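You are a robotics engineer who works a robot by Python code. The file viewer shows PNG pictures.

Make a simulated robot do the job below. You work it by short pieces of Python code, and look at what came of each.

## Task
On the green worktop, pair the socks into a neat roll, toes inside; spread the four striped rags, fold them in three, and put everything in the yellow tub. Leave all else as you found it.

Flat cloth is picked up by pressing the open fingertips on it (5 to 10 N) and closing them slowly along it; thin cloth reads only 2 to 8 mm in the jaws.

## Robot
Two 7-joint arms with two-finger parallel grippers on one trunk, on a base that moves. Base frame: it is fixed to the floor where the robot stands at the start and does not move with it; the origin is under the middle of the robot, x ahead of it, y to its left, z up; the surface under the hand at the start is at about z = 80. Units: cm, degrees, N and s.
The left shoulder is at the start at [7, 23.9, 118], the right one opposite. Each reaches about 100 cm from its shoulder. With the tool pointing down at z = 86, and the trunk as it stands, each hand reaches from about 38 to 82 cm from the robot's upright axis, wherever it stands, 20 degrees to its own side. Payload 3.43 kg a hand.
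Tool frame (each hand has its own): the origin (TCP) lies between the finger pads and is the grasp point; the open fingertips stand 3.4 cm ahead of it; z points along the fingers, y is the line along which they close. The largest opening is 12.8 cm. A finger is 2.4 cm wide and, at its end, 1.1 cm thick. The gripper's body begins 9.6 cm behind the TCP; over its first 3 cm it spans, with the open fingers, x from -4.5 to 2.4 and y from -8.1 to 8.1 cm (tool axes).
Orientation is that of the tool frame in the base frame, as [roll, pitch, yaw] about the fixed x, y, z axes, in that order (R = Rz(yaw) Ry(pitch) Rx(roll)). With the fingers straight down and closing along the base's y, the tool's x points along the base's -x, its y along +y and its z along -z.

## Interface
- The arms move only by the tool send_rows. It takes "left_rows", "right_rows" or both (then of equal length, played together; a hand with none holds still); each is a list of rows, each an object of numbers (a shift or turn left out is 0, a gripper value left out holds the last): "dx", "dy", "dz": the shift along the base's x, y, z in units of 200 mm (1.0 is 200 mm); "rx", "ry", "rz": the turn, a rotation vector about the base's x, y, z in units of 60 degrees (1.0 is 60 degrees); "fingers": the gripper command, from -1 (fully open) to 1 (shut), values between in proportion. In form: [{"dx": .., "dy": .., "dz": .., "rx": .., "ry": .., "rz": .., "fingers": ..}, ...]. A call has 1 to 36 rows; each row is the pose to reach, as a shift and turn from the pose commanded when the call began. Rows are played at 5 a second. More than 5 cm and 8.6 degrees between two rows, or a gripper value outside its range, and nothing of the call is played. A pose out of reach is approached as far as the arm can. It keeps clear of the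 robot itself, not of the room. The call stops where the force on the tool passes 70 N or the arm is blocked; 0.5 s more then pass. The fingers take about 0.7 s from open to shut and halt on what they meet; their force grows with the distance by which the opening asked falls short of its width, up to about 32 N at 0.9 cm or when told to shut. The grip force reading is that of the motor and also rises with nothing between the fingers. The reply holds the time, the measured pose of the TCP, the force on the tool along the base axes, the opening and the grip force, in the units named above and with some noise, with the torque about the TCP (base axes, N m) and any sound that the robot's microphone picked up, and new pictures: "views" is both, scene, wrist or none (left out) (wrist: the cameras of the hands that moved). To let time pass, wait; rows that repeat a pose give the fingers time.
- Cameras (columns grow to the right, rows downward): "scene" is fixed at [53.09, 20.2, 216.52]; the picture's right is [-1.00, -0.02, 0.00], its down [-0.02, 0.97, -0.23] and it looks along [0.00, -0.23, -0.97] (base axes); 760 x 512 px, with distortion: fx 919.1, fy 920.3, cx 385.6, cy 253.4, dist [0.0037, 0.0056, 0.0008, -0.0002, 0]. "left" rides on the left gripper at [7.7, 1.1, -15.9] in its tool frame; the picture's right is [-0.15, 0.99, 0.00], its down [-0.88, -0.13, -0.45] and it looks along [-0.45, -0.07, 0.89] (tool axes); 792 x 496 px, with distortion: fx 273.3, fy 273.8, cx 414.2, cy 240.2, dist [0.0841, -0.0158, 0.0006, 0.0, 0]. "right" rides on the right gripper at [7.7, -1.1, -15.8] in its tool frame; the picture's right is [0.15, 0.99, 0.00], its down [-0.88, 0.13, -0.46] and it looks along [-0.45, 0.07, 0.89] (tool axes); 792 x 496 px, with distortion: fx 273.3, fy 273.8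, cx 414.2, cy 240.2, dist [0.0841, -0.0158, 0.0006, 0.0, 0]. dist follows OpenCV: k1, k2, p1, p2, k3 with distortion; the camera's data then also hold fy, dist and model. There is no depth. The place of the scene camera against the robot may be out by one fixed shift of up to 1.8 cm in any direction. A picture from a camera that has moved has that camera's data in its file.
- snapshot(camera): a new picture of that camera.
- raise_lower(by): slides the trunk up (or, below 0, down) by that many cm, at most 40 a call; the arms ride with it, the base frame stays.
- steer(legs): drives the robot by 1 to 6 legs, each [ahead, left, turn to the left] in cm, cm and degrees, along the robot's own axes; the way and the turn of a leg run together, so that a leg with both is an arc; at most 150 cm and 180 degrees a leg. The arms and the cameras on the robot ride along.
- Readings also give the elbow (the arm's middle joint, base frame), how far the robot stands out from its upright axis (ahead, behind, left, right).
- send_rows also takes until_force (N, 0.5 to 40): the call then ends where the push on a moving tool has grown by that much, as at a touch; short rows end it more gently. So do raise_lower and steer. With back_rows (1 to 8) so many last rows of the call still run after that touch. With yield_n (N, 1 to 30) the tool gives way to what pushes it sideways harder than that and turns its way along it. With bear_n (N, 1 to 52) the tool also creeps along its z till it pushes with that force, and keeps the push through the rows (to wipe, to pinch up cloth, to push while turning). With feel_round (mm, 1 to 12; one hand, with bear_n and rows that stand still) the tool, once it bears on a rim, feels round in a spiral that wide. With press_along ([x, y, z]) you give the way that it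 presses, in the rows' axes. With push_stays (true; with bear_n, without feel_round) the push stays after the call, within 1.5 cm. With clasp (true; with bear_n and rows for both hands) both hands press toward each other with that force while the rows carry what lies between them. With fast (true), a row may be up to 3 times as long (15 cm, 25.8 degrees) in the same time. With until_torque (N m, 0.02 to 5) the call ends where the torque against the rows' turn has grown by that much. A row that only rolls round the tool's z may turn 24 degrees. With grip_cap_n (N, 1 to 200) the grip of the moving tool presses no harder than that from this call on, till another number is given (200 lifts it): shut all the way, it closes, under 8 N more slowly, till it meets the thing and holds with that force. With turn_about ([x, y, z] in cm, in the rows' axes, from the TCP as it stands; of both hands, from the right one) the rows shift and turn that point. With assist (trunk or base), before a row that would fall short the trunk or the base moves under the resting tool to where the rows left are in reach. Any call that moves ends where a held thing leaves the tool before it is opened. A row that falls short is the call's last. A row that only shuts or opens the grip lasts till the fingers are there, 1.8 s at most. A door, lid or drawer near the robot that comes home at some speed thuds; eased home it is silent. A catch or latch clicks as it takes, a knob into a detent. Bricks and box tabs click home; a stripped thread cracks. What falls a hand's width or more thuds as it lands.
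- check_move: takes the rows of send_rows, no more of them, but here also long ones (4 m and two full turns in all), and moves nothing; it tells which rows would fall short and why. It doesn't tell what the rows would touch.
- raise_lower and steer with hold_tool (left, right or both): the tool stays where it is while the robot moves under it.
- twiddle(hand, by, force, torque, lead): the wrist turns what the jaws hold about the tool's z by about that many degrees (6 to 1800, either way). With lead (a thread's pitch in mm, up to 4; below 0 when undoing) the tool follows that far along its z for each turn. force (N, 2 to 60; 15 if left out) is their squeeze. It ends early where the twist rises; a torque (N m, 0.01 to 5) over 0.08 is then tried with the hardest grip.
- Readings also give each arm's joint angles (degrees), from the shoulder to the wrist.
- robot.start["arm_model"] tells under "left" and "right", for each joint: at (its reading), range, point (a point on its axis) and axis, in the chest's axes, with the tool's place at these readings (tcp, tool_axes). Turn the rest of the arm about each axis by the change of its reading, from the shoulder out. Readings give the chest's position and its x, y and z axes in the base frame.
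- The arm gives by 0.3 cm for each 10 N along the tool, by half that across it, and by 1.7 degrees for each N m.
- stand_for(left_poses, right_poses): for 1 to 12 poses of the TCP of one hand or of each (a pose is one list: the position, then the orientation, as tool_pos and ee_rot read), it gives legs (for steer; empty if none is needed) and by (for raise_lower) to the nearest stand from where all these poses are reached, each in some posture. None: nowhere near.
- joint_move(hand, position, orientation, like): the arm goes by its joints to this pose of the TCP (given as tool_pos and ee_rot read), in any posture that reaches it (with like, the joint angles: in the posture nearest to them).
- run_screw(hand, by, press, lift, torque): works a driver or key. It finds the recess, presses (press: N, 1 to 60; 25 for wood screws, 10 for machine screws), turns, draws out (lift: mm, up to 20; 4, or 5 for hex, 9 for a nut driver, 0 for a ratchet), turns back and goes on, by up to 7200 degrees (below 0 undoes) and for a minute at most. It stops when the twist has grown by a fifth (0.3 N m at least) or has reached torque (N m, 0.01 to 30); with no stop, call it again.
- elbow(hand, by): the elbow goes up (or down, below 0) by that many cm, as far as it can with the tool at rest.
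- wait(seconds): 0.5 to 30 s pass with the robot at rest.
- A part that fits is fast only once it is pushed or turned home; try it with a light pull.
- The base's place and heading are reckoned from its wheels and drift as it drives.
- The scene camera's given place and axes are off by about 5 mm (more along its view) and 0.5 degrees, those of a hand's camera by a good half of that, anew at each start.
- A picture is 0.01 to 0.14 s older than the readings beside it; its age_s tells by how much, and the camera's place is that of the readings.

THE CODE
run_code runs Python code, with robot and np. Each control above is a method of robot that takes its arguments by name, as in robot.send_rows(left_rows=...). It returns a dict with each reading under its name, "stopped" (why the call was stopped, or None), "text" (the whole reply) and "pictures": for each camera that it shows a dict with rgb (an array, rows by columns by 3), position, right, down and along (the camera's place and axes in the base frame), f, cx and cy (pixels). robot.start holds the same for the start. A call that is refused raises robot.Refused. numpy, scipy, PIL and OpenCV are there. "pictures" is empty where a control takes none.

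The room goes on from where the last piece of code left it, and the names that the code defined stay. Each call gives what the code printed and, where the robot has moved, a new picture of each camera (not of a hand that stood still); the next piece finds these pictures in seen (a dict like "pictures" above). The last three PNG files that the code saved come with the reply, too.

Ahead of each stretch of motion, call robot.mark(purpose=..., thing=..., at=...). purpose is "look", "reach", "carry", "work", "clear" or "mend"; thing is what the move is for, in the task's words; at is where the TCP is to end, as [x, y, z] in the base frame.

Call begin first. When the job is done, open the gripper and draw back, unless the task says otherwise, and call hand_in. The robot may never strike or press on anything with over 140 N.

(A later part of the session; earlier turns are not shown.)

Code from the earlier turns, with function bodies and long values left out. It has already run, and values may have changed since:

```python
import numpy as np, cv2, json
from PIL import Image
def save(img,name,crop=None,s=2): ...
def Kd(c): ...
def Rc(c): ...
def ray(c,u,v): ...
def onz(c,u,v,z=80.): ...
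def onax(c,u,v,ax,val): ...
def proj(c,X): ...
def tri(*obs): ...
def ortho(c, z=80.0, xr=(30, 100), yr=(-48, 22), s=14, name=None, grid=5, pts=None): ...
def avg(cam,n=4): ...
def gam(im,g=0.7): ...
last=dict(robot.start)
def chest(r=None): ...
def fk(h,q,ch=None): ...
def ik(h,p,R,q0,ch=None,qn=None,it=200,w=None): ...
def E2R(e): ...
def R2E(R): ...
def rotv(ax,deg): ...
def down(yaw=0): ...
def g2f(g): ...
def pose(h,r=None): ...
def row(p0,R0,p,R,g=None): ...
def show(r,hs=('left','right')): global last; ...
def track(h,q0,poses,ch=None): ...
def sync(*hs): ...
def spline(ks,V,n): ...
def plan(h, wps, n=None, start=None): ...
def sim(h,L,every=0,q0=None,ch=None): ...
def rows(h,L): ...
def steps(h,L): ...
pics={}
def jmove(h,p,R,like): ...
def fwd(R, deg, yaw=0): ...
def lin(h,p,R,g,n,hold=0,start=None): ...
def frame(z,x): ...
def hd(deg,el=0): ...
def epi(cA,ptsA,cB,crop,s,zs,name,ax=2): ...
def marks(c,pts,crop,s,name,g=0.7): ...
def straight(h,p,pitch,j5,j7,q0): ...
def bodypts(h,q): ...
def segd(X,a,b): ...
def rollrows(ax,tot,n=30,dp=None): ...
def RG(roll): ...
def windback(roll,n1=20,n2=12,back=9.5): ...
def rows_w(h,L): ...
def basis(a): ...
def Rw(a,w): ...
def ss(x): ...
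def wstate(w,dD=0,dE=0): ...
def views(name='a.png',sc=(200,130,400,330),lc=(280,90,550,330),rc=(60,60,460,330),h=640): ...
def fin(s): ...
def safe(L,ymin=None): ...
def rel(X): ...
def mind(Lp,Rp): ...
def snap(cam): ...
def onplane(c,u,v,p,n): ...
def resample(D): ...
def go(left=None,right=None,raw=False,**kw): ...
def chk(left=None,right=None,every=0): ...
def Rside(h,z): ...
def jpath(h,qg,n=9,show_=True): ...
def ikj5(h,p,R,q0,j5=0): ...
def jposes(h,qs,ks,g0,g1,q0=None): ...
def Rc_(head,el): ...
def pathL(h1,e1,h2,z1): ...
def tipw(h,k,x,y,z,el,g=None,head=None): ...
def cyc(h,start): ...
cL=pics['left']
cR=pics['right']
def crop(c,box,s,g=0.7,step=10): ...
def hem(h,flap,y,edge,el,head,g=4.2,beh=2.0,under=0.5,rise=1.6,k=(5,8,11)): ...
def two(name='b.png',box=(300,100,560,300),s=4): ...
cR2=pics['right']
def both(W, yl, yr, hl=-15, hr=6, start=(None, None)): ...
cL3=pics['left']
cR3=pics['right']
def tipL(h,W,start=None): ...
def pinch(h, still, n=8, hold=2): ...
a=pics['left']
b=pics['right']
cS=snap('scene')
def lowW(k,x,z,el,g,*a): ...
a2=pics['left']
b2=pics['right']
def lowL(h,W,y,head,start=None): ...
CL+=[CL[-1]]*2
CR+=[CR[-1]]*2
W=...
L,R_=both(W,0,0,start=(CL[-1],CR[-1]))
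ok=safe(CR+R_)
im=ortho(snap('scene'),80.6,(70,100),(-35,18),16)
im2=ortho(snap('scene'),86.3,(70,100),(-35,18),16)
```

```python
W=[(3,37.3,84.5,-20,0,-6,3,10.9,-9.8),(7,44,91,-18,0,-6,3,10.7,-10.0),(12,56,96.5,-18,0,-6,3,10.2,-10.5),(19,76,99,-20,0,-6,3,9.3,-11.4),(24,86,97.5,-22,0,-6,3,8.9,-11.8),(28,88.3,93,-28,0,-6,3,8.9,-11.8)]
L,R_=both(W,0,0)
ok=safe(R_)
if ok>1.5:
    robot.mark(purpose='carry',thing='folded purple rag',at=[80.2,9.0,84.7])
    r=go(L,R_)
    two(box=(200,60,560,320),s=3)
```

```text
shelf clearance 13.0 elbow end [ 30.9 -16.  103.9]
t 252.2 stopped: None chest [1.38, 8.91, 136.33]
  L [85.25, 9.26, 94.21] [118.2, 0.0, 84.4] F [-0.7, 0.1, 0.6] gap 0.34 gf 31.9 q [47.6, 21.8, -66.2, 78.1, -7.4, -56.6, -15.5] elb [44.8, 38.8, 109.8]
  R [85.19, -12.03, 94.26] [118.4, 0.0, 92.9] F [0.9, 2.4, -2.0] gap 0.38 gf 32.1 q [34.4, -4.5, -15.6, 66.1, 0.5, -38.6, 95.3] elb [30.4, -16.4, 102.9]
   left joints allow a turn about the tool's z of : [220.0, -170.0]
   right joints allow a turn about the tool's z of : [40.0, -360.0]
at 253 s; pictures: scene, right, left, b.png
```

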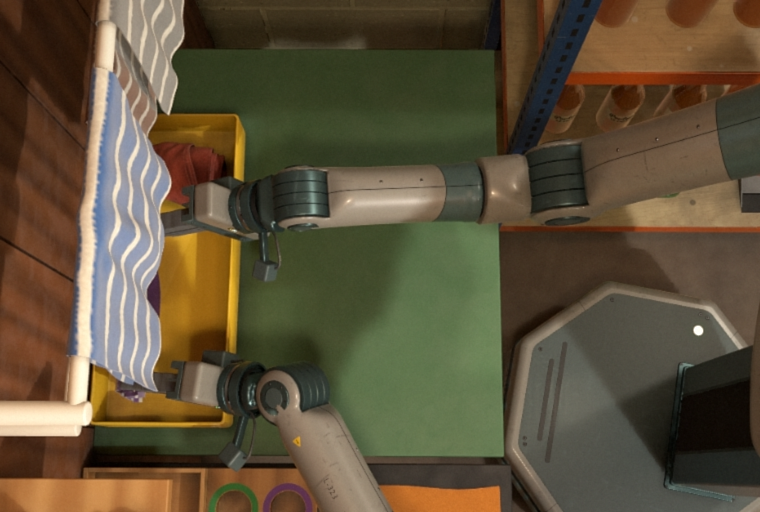

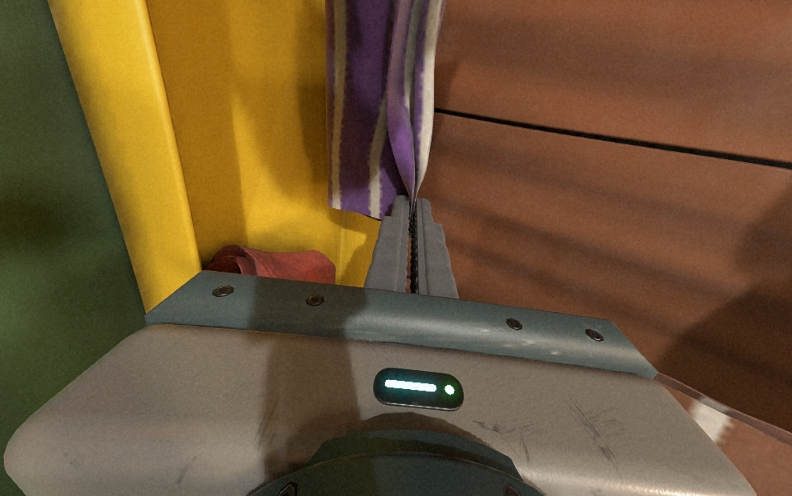

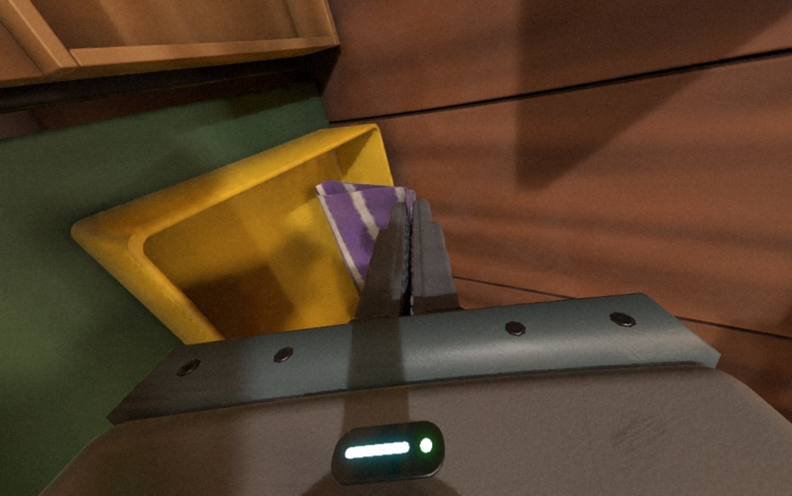

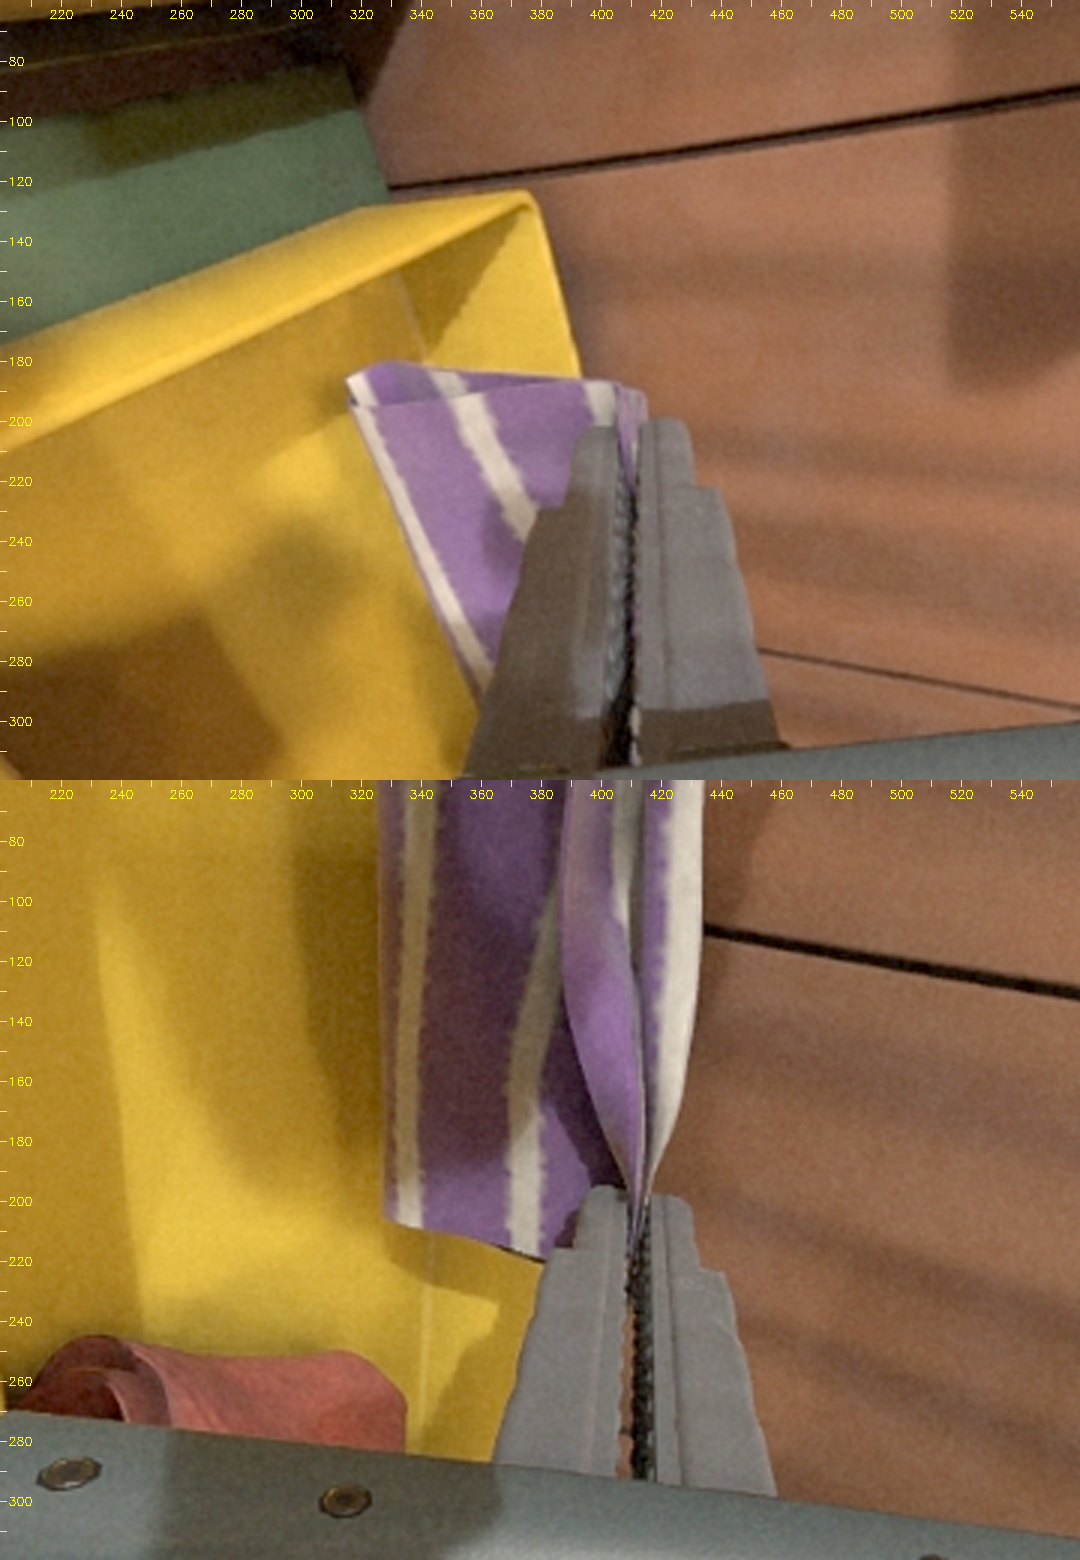

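```python
a=pics['left']; b=pics['right']
for y in(10.5,11,11.4): print(onax(a,318,190,1,y).round(1))
for y in(-13.8,-14.3,-14.7): print(onax(b,333,208.3,1,y).round(1))
print('tub far left rim',onz(a,377,126,86.3),' far floor',onz(b,348,230,80.5))
```

```text
[89.2 10.5 82.2]
[88.2 11.  83.5]
[87.3 11.4 84.6]
[ 88.3 -13.8  84.6]
[ 89.3 -14.3  83.6]
[ 90.1 -14.7  82.9]
tub far left rim [95.06569171 14.32219523 86.3       ]  far floor [ 95.65072067 -19.45477182  80.5       ]
at 253 s; pictures: none, as the robot has not moved
```

```python
W=[(3,91.0,91.0,-30,0),(5,90.6,89.3,-34,0),(8,87.3,86.0,-48,0),(11,83.8,83.2,-61,0),(14,81.6,81.7,-66,0)]
L,R_=both(W,8.9,-11.8,-6,3)
W=[lowW(2,81.6,81.7,-66,2.4),lowW(4,80.4,83.8,-66,2.8),lowW(8,78.6,91,-52,3.2)]
L2,R2=both(W,8.9,-11.8,-6,3,start=(L[-1],R_[-1]))
chk(L+L2,R_+R2); ok=safe(R_+R2)
if ok>1.5:
    r=go(L,R_)
    print(r['left_force'],r['right_force'])
    robot.mark(purpose='clear',thing='folded purple rag',at=L2[-1][0].round(1).tolist())
    r=go(L2,R2)
    two(box=(200,20,600,320),s=3)
```

```text
steps left 22 (np.float64(2.38), np.float64(5.14))
 sim left err 0.01 margins [115.  38.  79.  56. 126.  41. 130.] q end [ 53.6  24.6 -68.4  87.6  23.6 -74.2 -26. ] elb end [ 47.1  40.3 113.5] elb y 33.3 40.3 zmin 110.2
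 steps right 22 (np.float64(2.38), np.float64(5.14))
 sim right err 0 margins [102.  15. 130.  36. 158.  40.  77.] q end [ 35.7  -3.9 -16.5  77.    3.7 -74.4  95.1] elb end [ 31.2 -16.9 103.5] elb y -16.9 -15.3 zmin 103.5
 check: every row is in reach
 shelf clearance 12.3 elbow end [ 31.2 -16.9 103.5]
t 255.8 stopped: None chest [1.3, 8.92, 136.31]
  L [80.13, 9.05, 84.74] [155.8, -0.2, 84.3] F [0.3, 0.0, 4.9] gap 0.34 gf 32.3 q [53.7, 16.6, -67.5, 63.1, 35.5, -66.9, -38.8] elb [47.5, 34.4, 112.5]
  R [80.13, -11.95, 84.63] [156.3, 0.1, 92.9] F [0.4, 1.5, 3.0] gap 0.4 gf 32.3 q [46.0, -6.9, -16.2, 45.2, 5.3, -67.3, 93.6] elb [36.7, -15.6, 109.1]
   left joints allow a turn about the tool's z of : [150.0, -250.0]
   right joints allow a turn about the tool's z of : [90.0, -290.0]
[0.3, 0.0, 4.9] [0.4, 1.5, 3.0]
t 258.1 stopped: None chest [1.38, 8.92, 136.4]
  L [77.63, 9.21, 94.3] [142.4, 0.0, 84.4] F [-0.6, 0.2, -0.6] gap 3.25 gf 0.0 q [53.3, 24.9, -68.4, 88.7, 23.3, -75.1, -25.2] elb [47.0, 40.5, 113.4]
  R [77.62, -12.04, 94.35] [142.3, 0.3, 92.9] F [1.0, 1.7, -1.6] gap 3.08 gf 0.0 q [35.1, -3.4, -17.2, 78.4, 3.6, -75.0, 95.6] elb [30.7, -17.2, 103.3]
   left joints allow a turn about the tool's z of : [200.0, -200.0]
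   right joints allow a turn about the tool's z of : [40.0, -360.0]
at 258 s; pictures: scene, right, left, b.png
```

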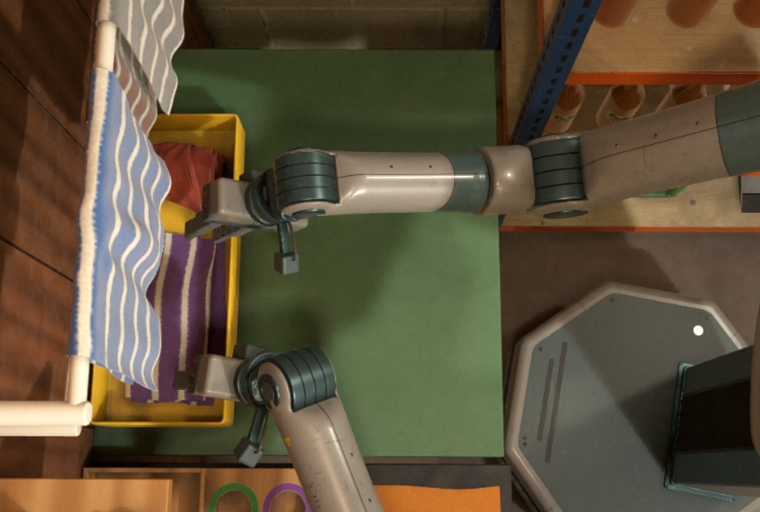

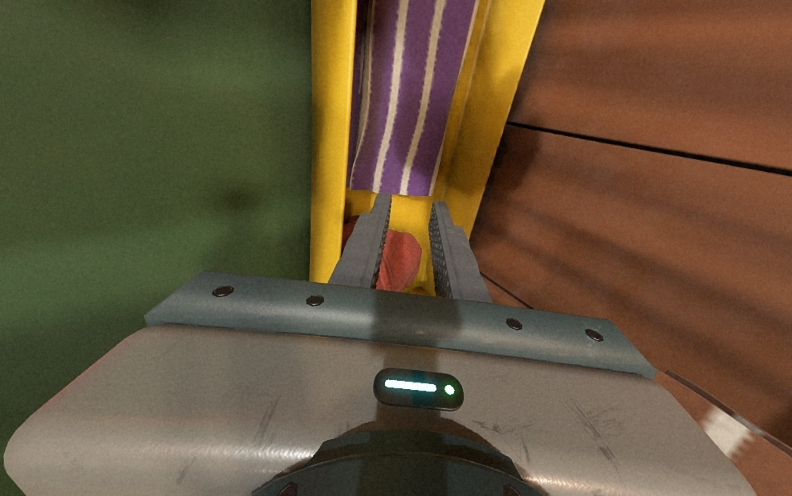

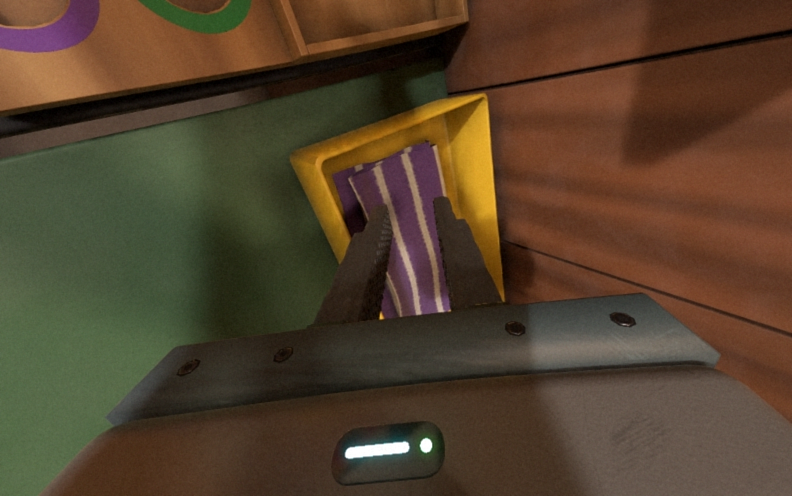

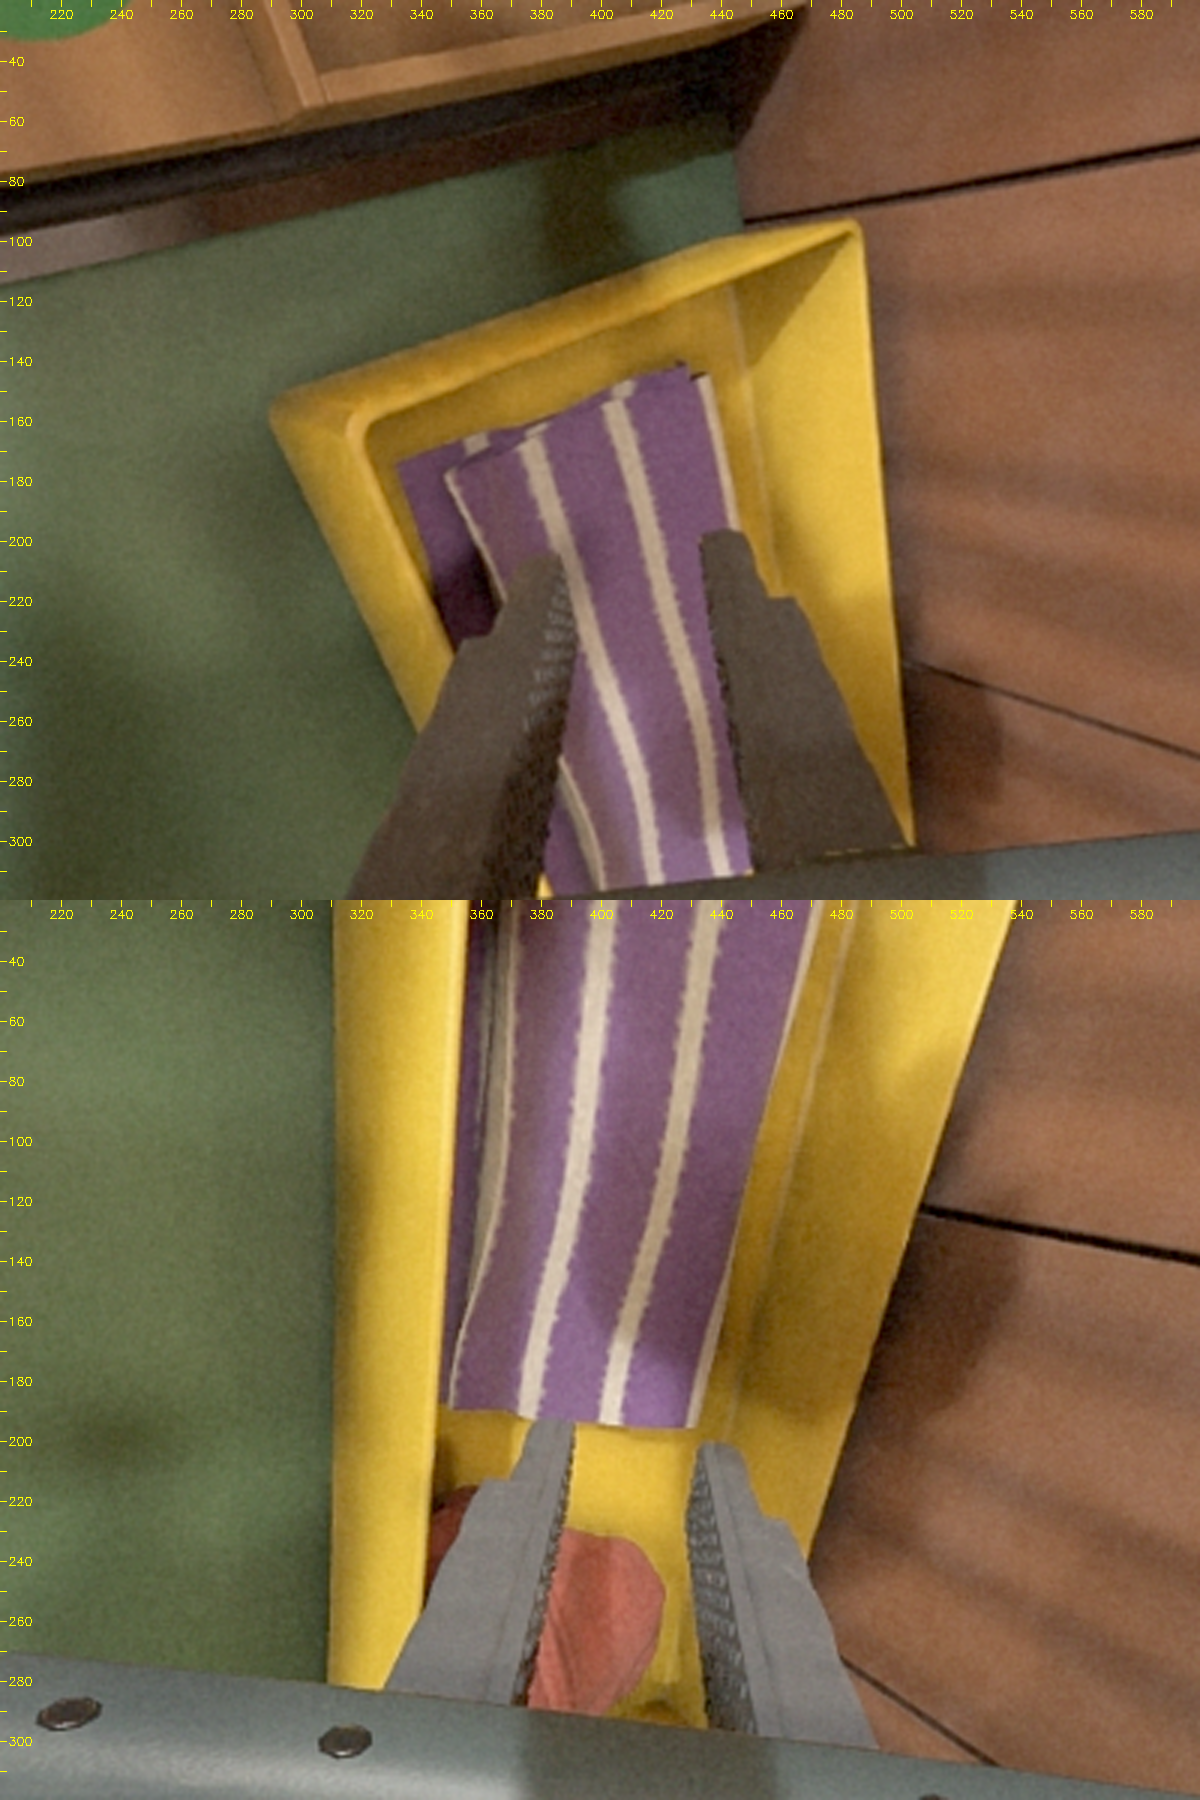

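```python
def oL(c,u,v): return (c,u+2,v+1)
def oR(c,u,v): return (c,u+5,v+3.3)
Image.fromarray(np.vstack([np.hstack([crop(cR3,(420,150,500,240),8),crop(cR,(555,170,635,260),8)]),np.hstack([crop(cL3,(425,95,505,185),8),crop(cL3,(425,200,505,290),8)])])).save('a.png')
Image.fromarray(np.hstack([crop(cR2,(590,180,690,330),7),crop(cL,(520,230,620,380),7)])).save('b.png')
ortho(snap('scene'),81.5,(70,100),(-35,18),20,'c.png')
```

```text
at 258 s; pictures: a.png, b.png, c.png
```

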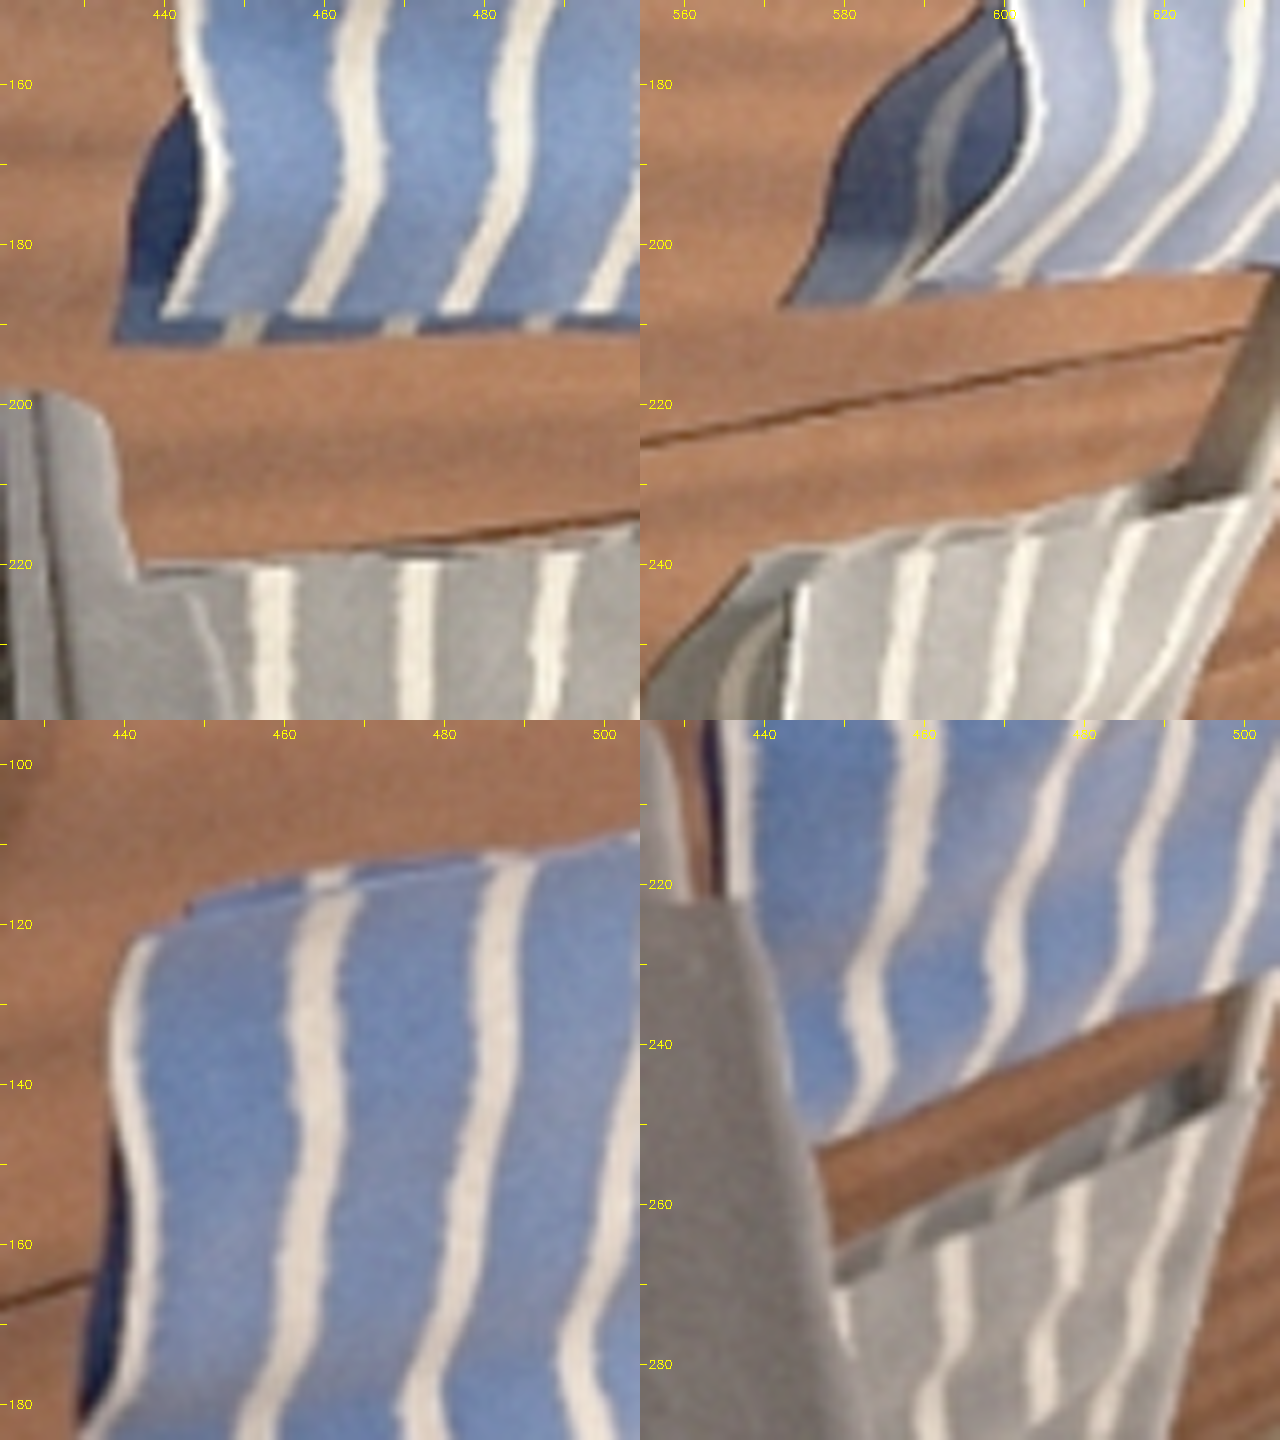

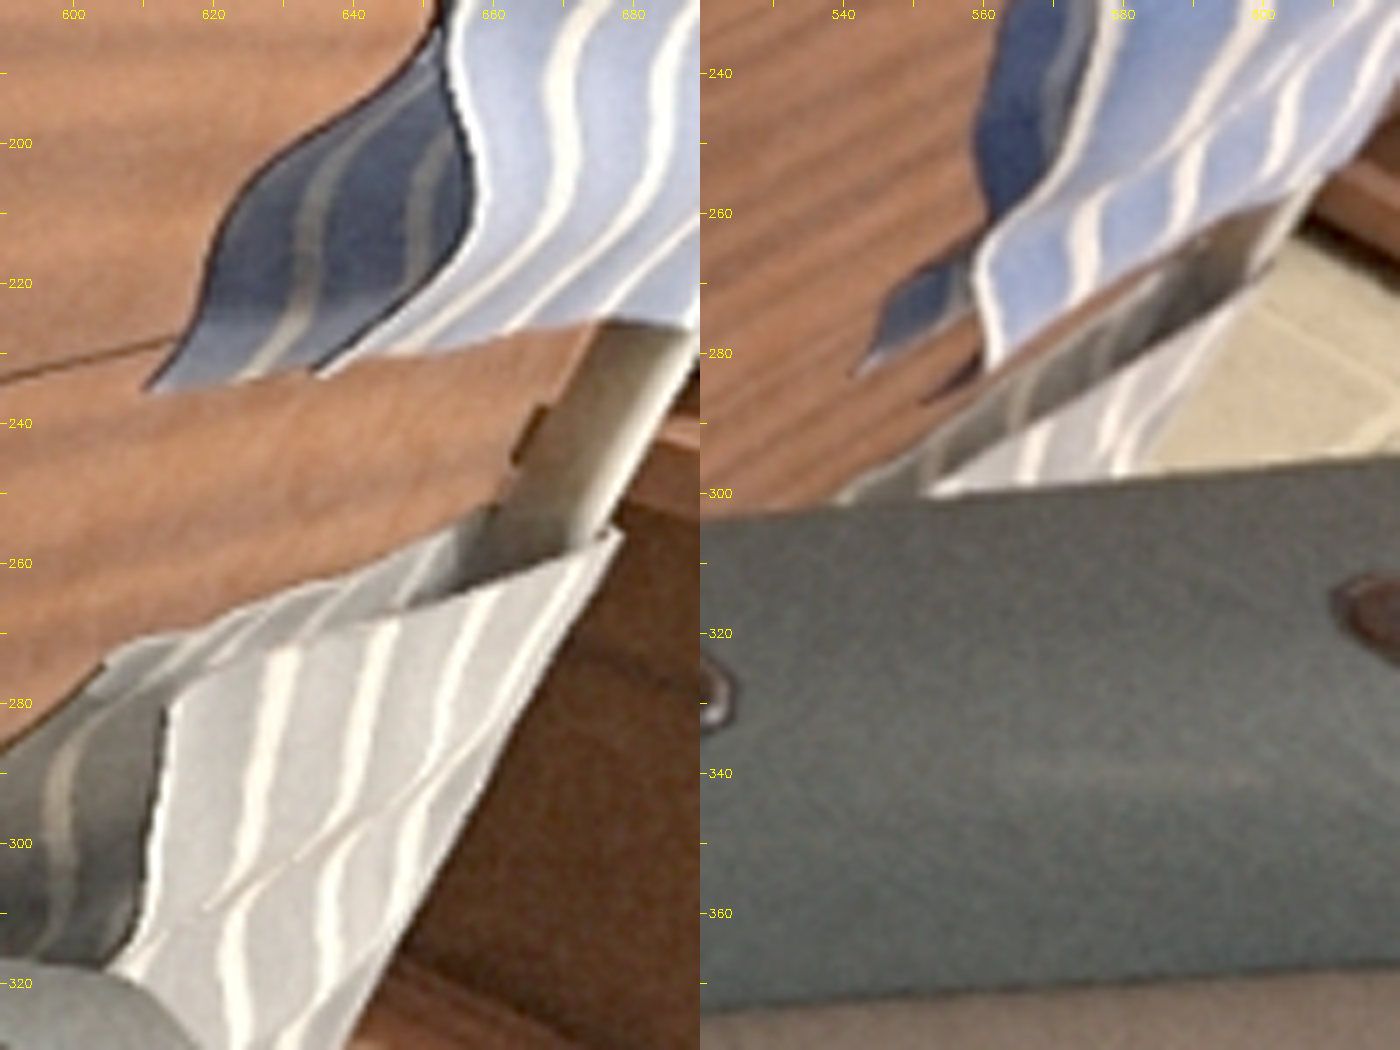

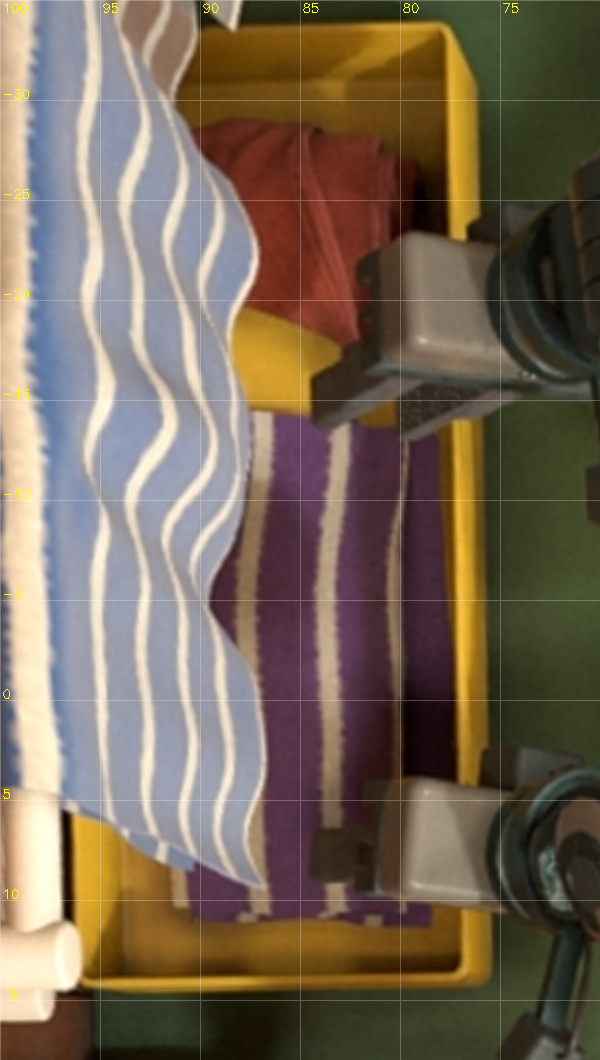

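```python
print('blue FR',tri(oR(cR3,439.5,189),oR(cR,589,204),oR(cR2,634,233.5),oL(cL,551,287)))
print('blue FR crest',tri(oR(cR3,444.5,171),oR(cR,602,187),oR(cR2,657,208)))
print('blue BR',tri(oR(cR3,433.3,192.5),oR(cR,572,207.8),oR(cR2,610,235.5),oL(cL,541,283)))
print('blue BR in',tri(oR(cR3,436,174),oR(cR,578,190),oR(cR2,621,211)))
print('blue FL',tri(oL(cL3,441.5,121.5),oL(cL,626,148.5),(cS,157.2,391)))
print('blue FL in',tri(oL(cL3,438.3,134),oL(cL,613,163),(cS,151,372)))
print('blue BL',tri(oL(cL3,447.5,117.5),oL(cL,620,141.5),(cS,133,384)))
print('grey FL',tri(oR(cR,574,242.5),oR(cR2,613.5,280.5),oL(cL3,448.5,270.5),(cS,168,114.5)))
print('grey BL',tri(oR(cR,568,239.5),oR(cR2,604.5,274.5),oR(cR3,440,220.5)))
print('no corr',tri((cR3,439.5,189),(cR,589,204),(cR2,634,233.5)),tri((cR3,433.3,192.5),(cR,572,207.8),(cR2,610,235.5)))
```

```text
blue FR (array([ 76.31,  -9.9 , 129.67]), [0.04, 0.07, 0.22, 0.23])
blue FR crest (array([ 75.79,  -7.44, 129.74]), [0.06, 0.24, 0.18])
blue BR (array([ 78.11, -10.89, 130.09]), [0.1, 0.09, 0.21, 0.25])
blue BR in (array([ 78.43,  -8.44, 130.53]), [0.16, 0.23, 0.06])
blue FL (array([ 75.14,  13.28, 128.12]), [0.01, 0.02, 0.01])
blue FL in (array([ 75.77,  11.57, 128.37]), [0.12, 0.11, 0.05])
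blue BL (array([ 76.84,  12.92, 130.5 ]), [0.04, 0.06, 0.03])
grey FL (array([ 76.2 , -14.65, 131.1 ]), [1.01, 1.07, 1.64, 1.15])
grey BL (array([ 78.24, -15.66, 132.3 ]), [0.12, 0.22, 0.24])
no corr (array([ 76.81,  -9.57, 129.18]), [0.04, 0.05, 0.09]) (array([ 78.71, -10.56, 129.67]), [0.08, 0.02, 0.07])
at 258 s; pictures: none, as the robot has not moved
```

```python
L=tipL('left',[(5,75,9.6,99,-22,3.4,-6),(11,72.5,10.6,110,18,3.6,-6),(17,73.5,11.3,121,50,3.6,-6),(21,74.9,11.4,126.2,60,3.6,-6)])
R_=tipL('right',[(5,75,-11,99,-22,3.4,3),(11,72.8,-9.6,110.5,18,3.6,3),(17,74,-8.4,122,50,3.6,3),(21,75.5,-8.0,127.3,60,3.6,3)])
chk(L,R_); ok=safe(R_); print(mind(L,R_))
```

```text
steps left 21 (np.float64(1.97), np.float64(7.27))
 sim left err 0.01 margins [105.  49.  67.  34.  66.  29. 140.] q end [ 50.7  25.8 -78.9  81.  -98.2 -86.1  32.3] elb end [ 45.5  41.3 111.6] elb y 41.2 46.1 zmin 107.0
 steps right 21 (np.float64(1.97), np.float64(7.27))
 sim right err 0 margins [ 75.   9. 129.  41. 151.  42.  72.] q end [ 29.5 -13.9  -5.8  67.8 -10.9  51.2  93.2] elb end [ 28.3  -9.5 101.9] elb y -17.5 -9.5 zmin 94.8
 check: every row is in reach
 shelf clearance 11.8 elbow end [ 28.3  -9.5 101.9]
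[10. 10. 11. 11. 11. 11. 11. 11. 11. 10. 10. 10. 10. 10.  9.  9.  9.  9.  8.  8.  8.]
at 258 s; pictures: scene
```

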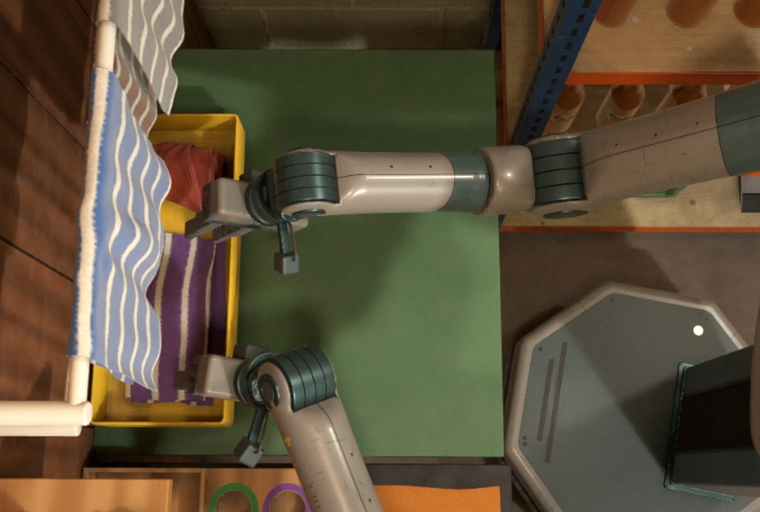

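```python
for hh in(5,6.5,8):
    R_=tipL('right',[(5,75,-11,99,-22,3.4,hh),(11,72.8,-9.6,110.5,18,3.6,hh),(17,74,-8.4,122,50,3.6,hh),(21,75.5,-8.0,127.3,60,3.6,4)])
    sim('right',R_)
```

```text
sim right err 0 margins [ 76.  12. 129.  41. 158.  42.  76.] q end [ 29.9 -11.4  -9.7  67.8  -5.5  50.8  91. ] elb end [ 28.3 -11.1 101.7] elb y -18.1 -11.1 zmin 94.8
 sim right err 0 margins [ 76.  13. 129.  41. 160.  42.  77.] q end [ 30.2  -9.9 -12.4  67.8  -1.4  50.6  88.5] elb end [ 28.4 -12.1 101.7] elb y -18.7 -12.1 zmin 94.8
 sim right err 0 margins [ 77.  15. 129.  41. 158.  42.  77.] q end [ 30.5  -8.4 -15.   67.8   2.6  50.7  86. ] elb end [ 28.5 -13.1 101.7] elb y -19.3 -13.1 zmin 94.9
at 258 s; pictures: none, as the robot has not moved
```

```python
ok=safe(R_)
if ok>1.5:
    robot.mark(purpose='reach',thing='blue striped rag',at=L[-1][0].round(1).tolist())
    r=go(L,R_)
    two(box=(300,90,560,300),s=4)
```

```text
shelf clearance 10.2 elbow end [ 28.5 -13.1 101.7]
t 262.8 stopped: None chest [1.36, 8.95, 136.34]
  L [73.09, 11.67, 122.87] [30.5, 0.5, 84.1] F [2.2, -3.0, 3.3] gap 3.53 gf 0.1 q [51.0, 26.2, -80.0, 82.5, -97.3, -87.2, 31.3] elb [45.5, 41.6, 111.7]
  R [73.68, -8.15, 123.96] [30.3, -0.2, 93.9] F [1.7, 2.2, -1.1] gap 3.38 gf 0.0 q [29.5, -8.4, -14.9, 69.6, 2.4, 49.8, 86.0] elb [27.9, -13.0, 101.2]
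   left joints allow a turn about the tool's z of : [230.0, -140.0]
   right joints allow a turn about the tool's z of : [110.0, -20.0]
at 263 s; pictures: scene, right, left, b.png
```

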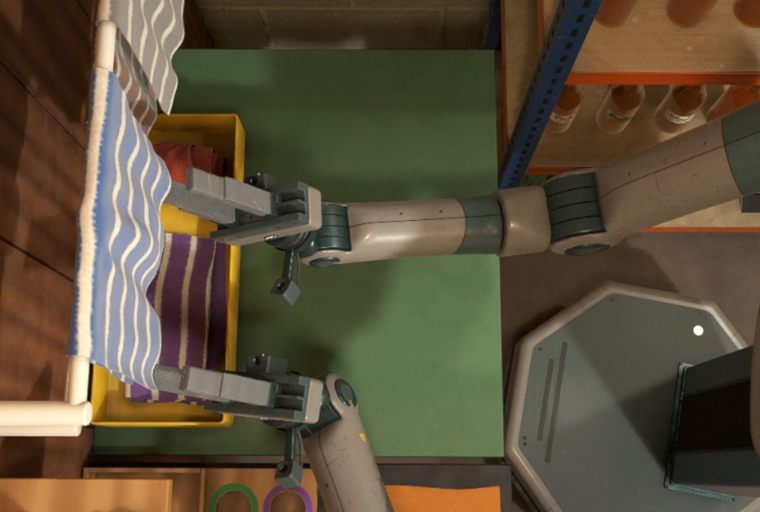

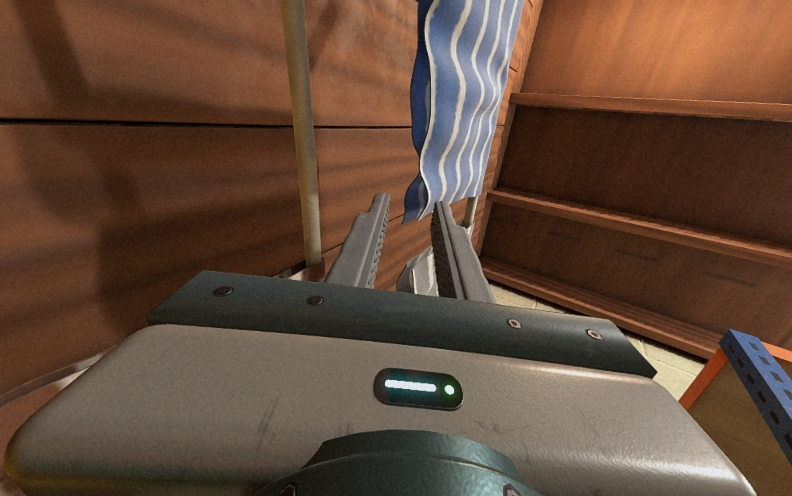

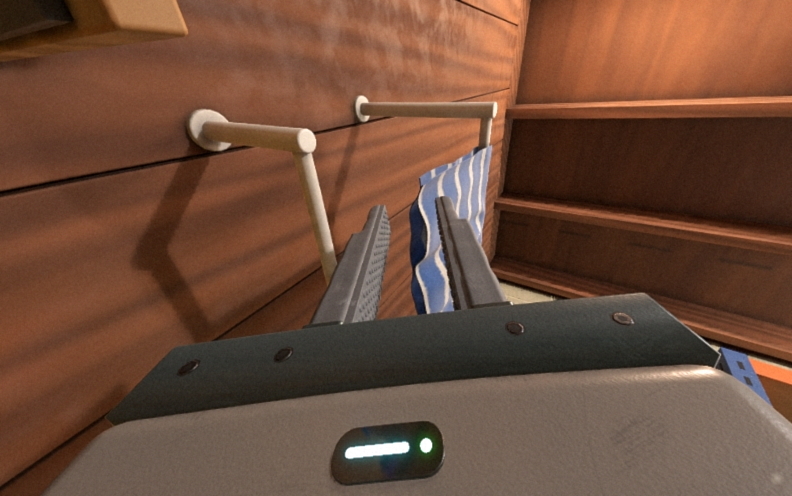

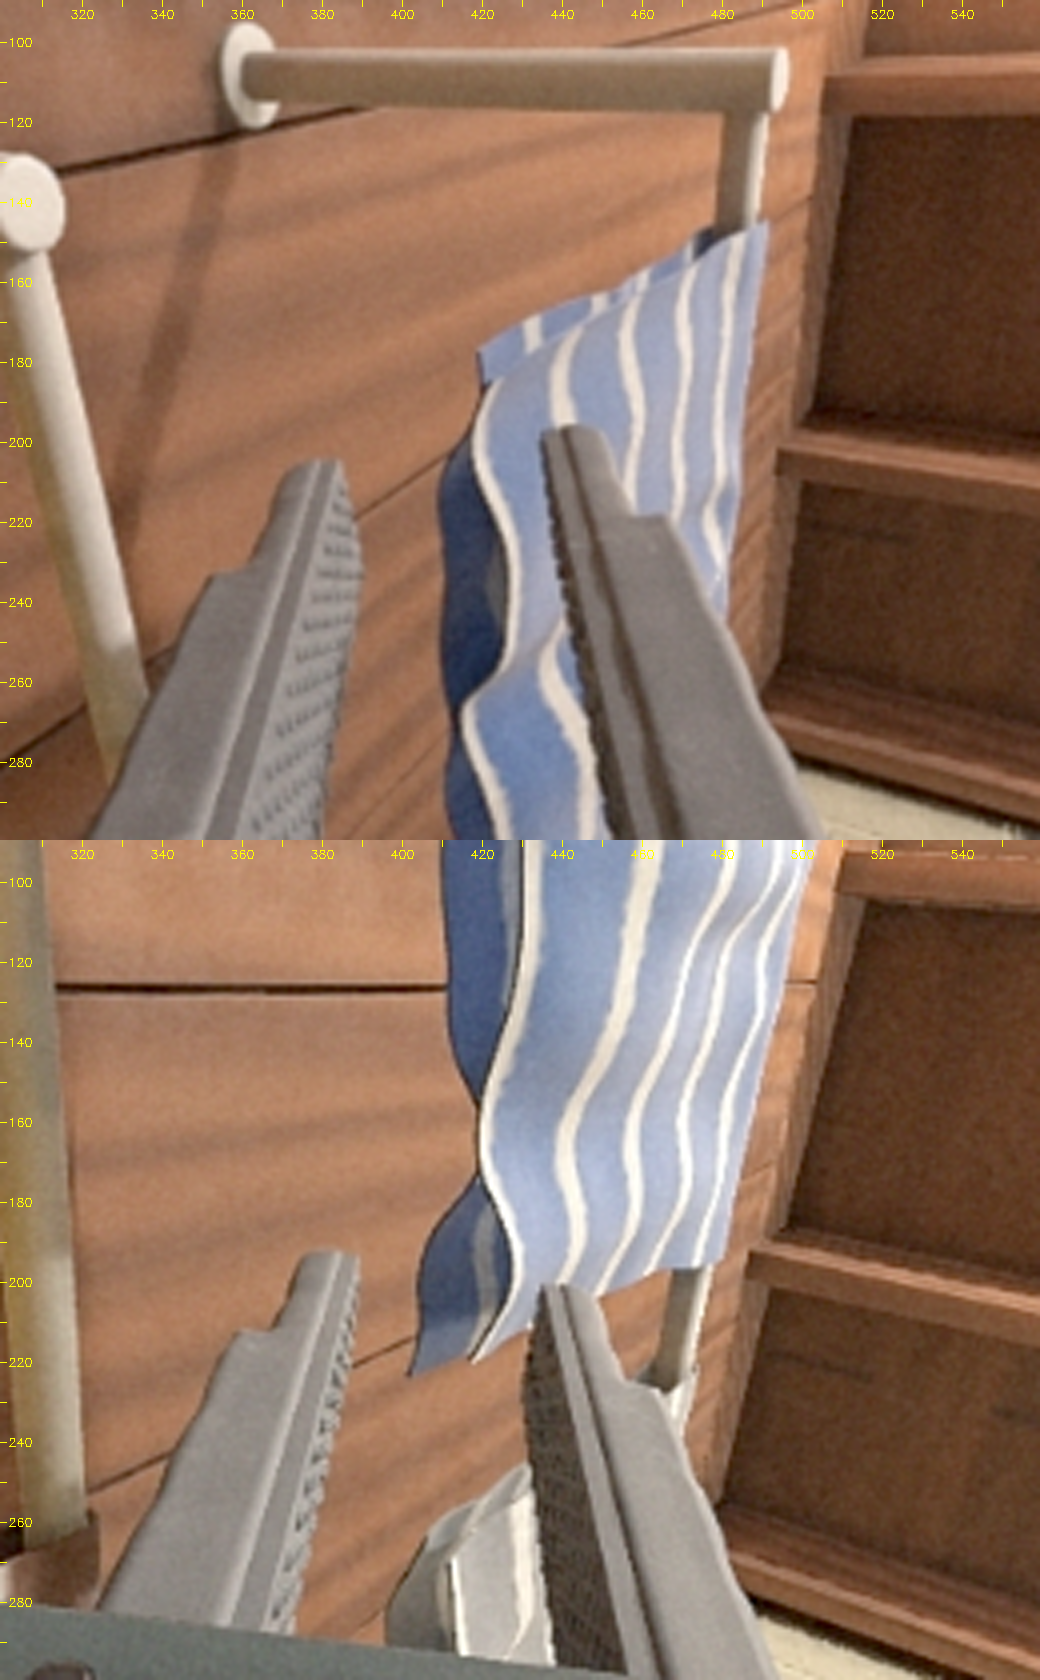

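```python
cL4=pics['left']; cR4=pics['right']
print('FR',tri(oR(cR4,417,219.5),oR(cR3,439.5,189)),tri(oR(cR4,417,219.5),oR(cR3,439.5,189),oR(cR,589,204),oL(cL,551,287)))
print('crest',tri(oR(cR4,428,196),oR(cR3,444.5,171)))
print('BR',tri(oR(cR4,402,223),oR(cR3,433.3,192.5)))
print('BRin',tri(oR(cR4,404,198),oR(cR3,436,174)))
print('FL',tri(oL(cL4,424,184),oL(cL3,441.5,121.5),(cS,157.2,391)))
print('FLin',tri(oL(cL4,417,201),oL(cL3,438.3,134),(cS,151,372)), onax(cL4,419+2,212+1,2,128.3))
print('BL',tri(oL(cL4,418.5,177),oL(cL3,447.5,117.5),(cS,133,384)), onax(cL4,417+2,199+1,2,130.5), onax(cL4,409+2,213+1,2,130.5))
print('grey FL',tri(oR(cR4,412,270),oR(cR,574,242.5),oR(cR2,613.5,280.5)),tri(oR(cR4,412,270),(cS,168,114.5)),tri(oR(cR4,412,270),oL(cL3,448.5,270.5)))
print('grey BL',tri(oR(cR4,406.5,263),oR(cR,568,239.5),oR(cR2,604.5,274.5)))
for h in('left','right'):
    p,R=pose(h); g=last[h+'_finger_gap']; print(h,[(p+R@np.array([0,s*g/2,3.4])).round(2) for s in(-1,1)])
```

```text
FR (array([ 76.1 ,  -9.77, 129.59]), [0.08, 0.08]) (array([ 76.14,  -9.8 , 129.57]), [0.13, 0.05, 0.16, 0.1])
crest (array([ 75.05,  -7.23, 129.06]), [0.01, 0.01])
BR (array([ 77.8 , -10.7 , 129.99]), [0.07, 0.07])
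BRin (array([ 77.71,  -8.16, 129.9 ]), [0.03, 0.03])
FL (array([ 75.09,  13.26, 128.14]), [0.07, 0.03, 0.04])
FLin (array([ 75.85,  11.59, 128.36]), [0.03, 0.07, 0.07]) [ 75.69553807  10.62692665 128.3       ]
BL (array([ 76.85,  12.9 , 130.47]), [0.01, 0.01, 0.01]) [ 77.12345742  10.78482549 130.5       ] [ 78.10628495   9.18057033 130.5       ]
grey FL (array([ 76.55, -15.23, 130.2 ]), [0.22, 0.15, 0.1]) (array([ 75.88, -14.47, 129.13]), [0.1, 0.1]) (array([ 79.29, -19.41, 136.16]), [0.01, 0.01])
grey BL (array([ 77.82, -15.47, 131.36]), [0.19, 0.15, 0.05])
left [array([ 76.32,  11.35, 124.9 ]), array([ 73.3 ,  11.68, 126.7 ])]
right [array([ 76.85,  -7.94, 126.04]), array([ 73.94,  -8.15, 127.75])]
at 263 s; pictures: none, as the robot has not moved
```

```python
L=lowL('left',[(3,76.5,127.9,60,3.6),(7,76.5,130.2,60,3.6)],11.5,-6); R_=lowL('right',[(3,76.65,129.0,60,3.6),(7,76.65,131.4,60,3.6)],-8.05,4)
CL=lin('left',L[-1][0]+[0.4,0,0.1],None,0,5,2,start=L[-1]); CR=lin('right',R_[-1][0]+[0.4,0,0.1],None,0,5,2,start=R_[-1])
chk(L+CL,R_+CR)
r=go(L,R_)
two('a.png',box=(330,130,510,270),s=5)
```

```text
steps left 14 (np.float64(1.03), np.float64(0.0))
 sim left err 0.01 margins [116.  49.  67.  57.  67.  29. 140.] q end [ 54.4  27.8 -78.5  86.6 -94.5 -83.2  28.4] elb end [ 46.8  42.5 114. ] elb y 41.6 42.7 zmin 112.2
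 steps right 14 (np.float64(1.04), np.float64(0.0))
 sim right err 0.01 margins [ 96.  14. 132.  67. 162.  66.  86.] q end [ 31.5  -8.8 -14.5  74.7   2.5  42.7  85.9] elb end [ 29.1 -13.  102.1] elb y -13.0 -12.9 zmin 101.5
 check: every row is in reach
t 264.9 stopped: None chest [1.35, 8.96, 136.34]
  L [73.17, 11.75, 127.8] [30.5, 0.5, 84.2] F [2.2, -2.6, 3.3] gap 3.53 gf 0.1 q [53.2, 28.2, -77.7, 88.7, -94.8, -83.2, 26.9] elb [46.3, 42.8, 113.4]
  R [73.27, -8.24, 129.0] [30.4, -0.2, 93.9] F [1.2, 2.0, -1.9] gap 3.38 gf 0.0 q [30.0, -8.5, -14.9, 77.4, 3.0, 41.5, 85.4] elb [28.2, -13.0, 101.4]
   left joints allow a turn about the tool's z of : [200.0, -140.0]
   right joints allow a turn about the tool's z of : [120.0, -20.0]
at 265 s; pictures: scene, right, left, a.png
```

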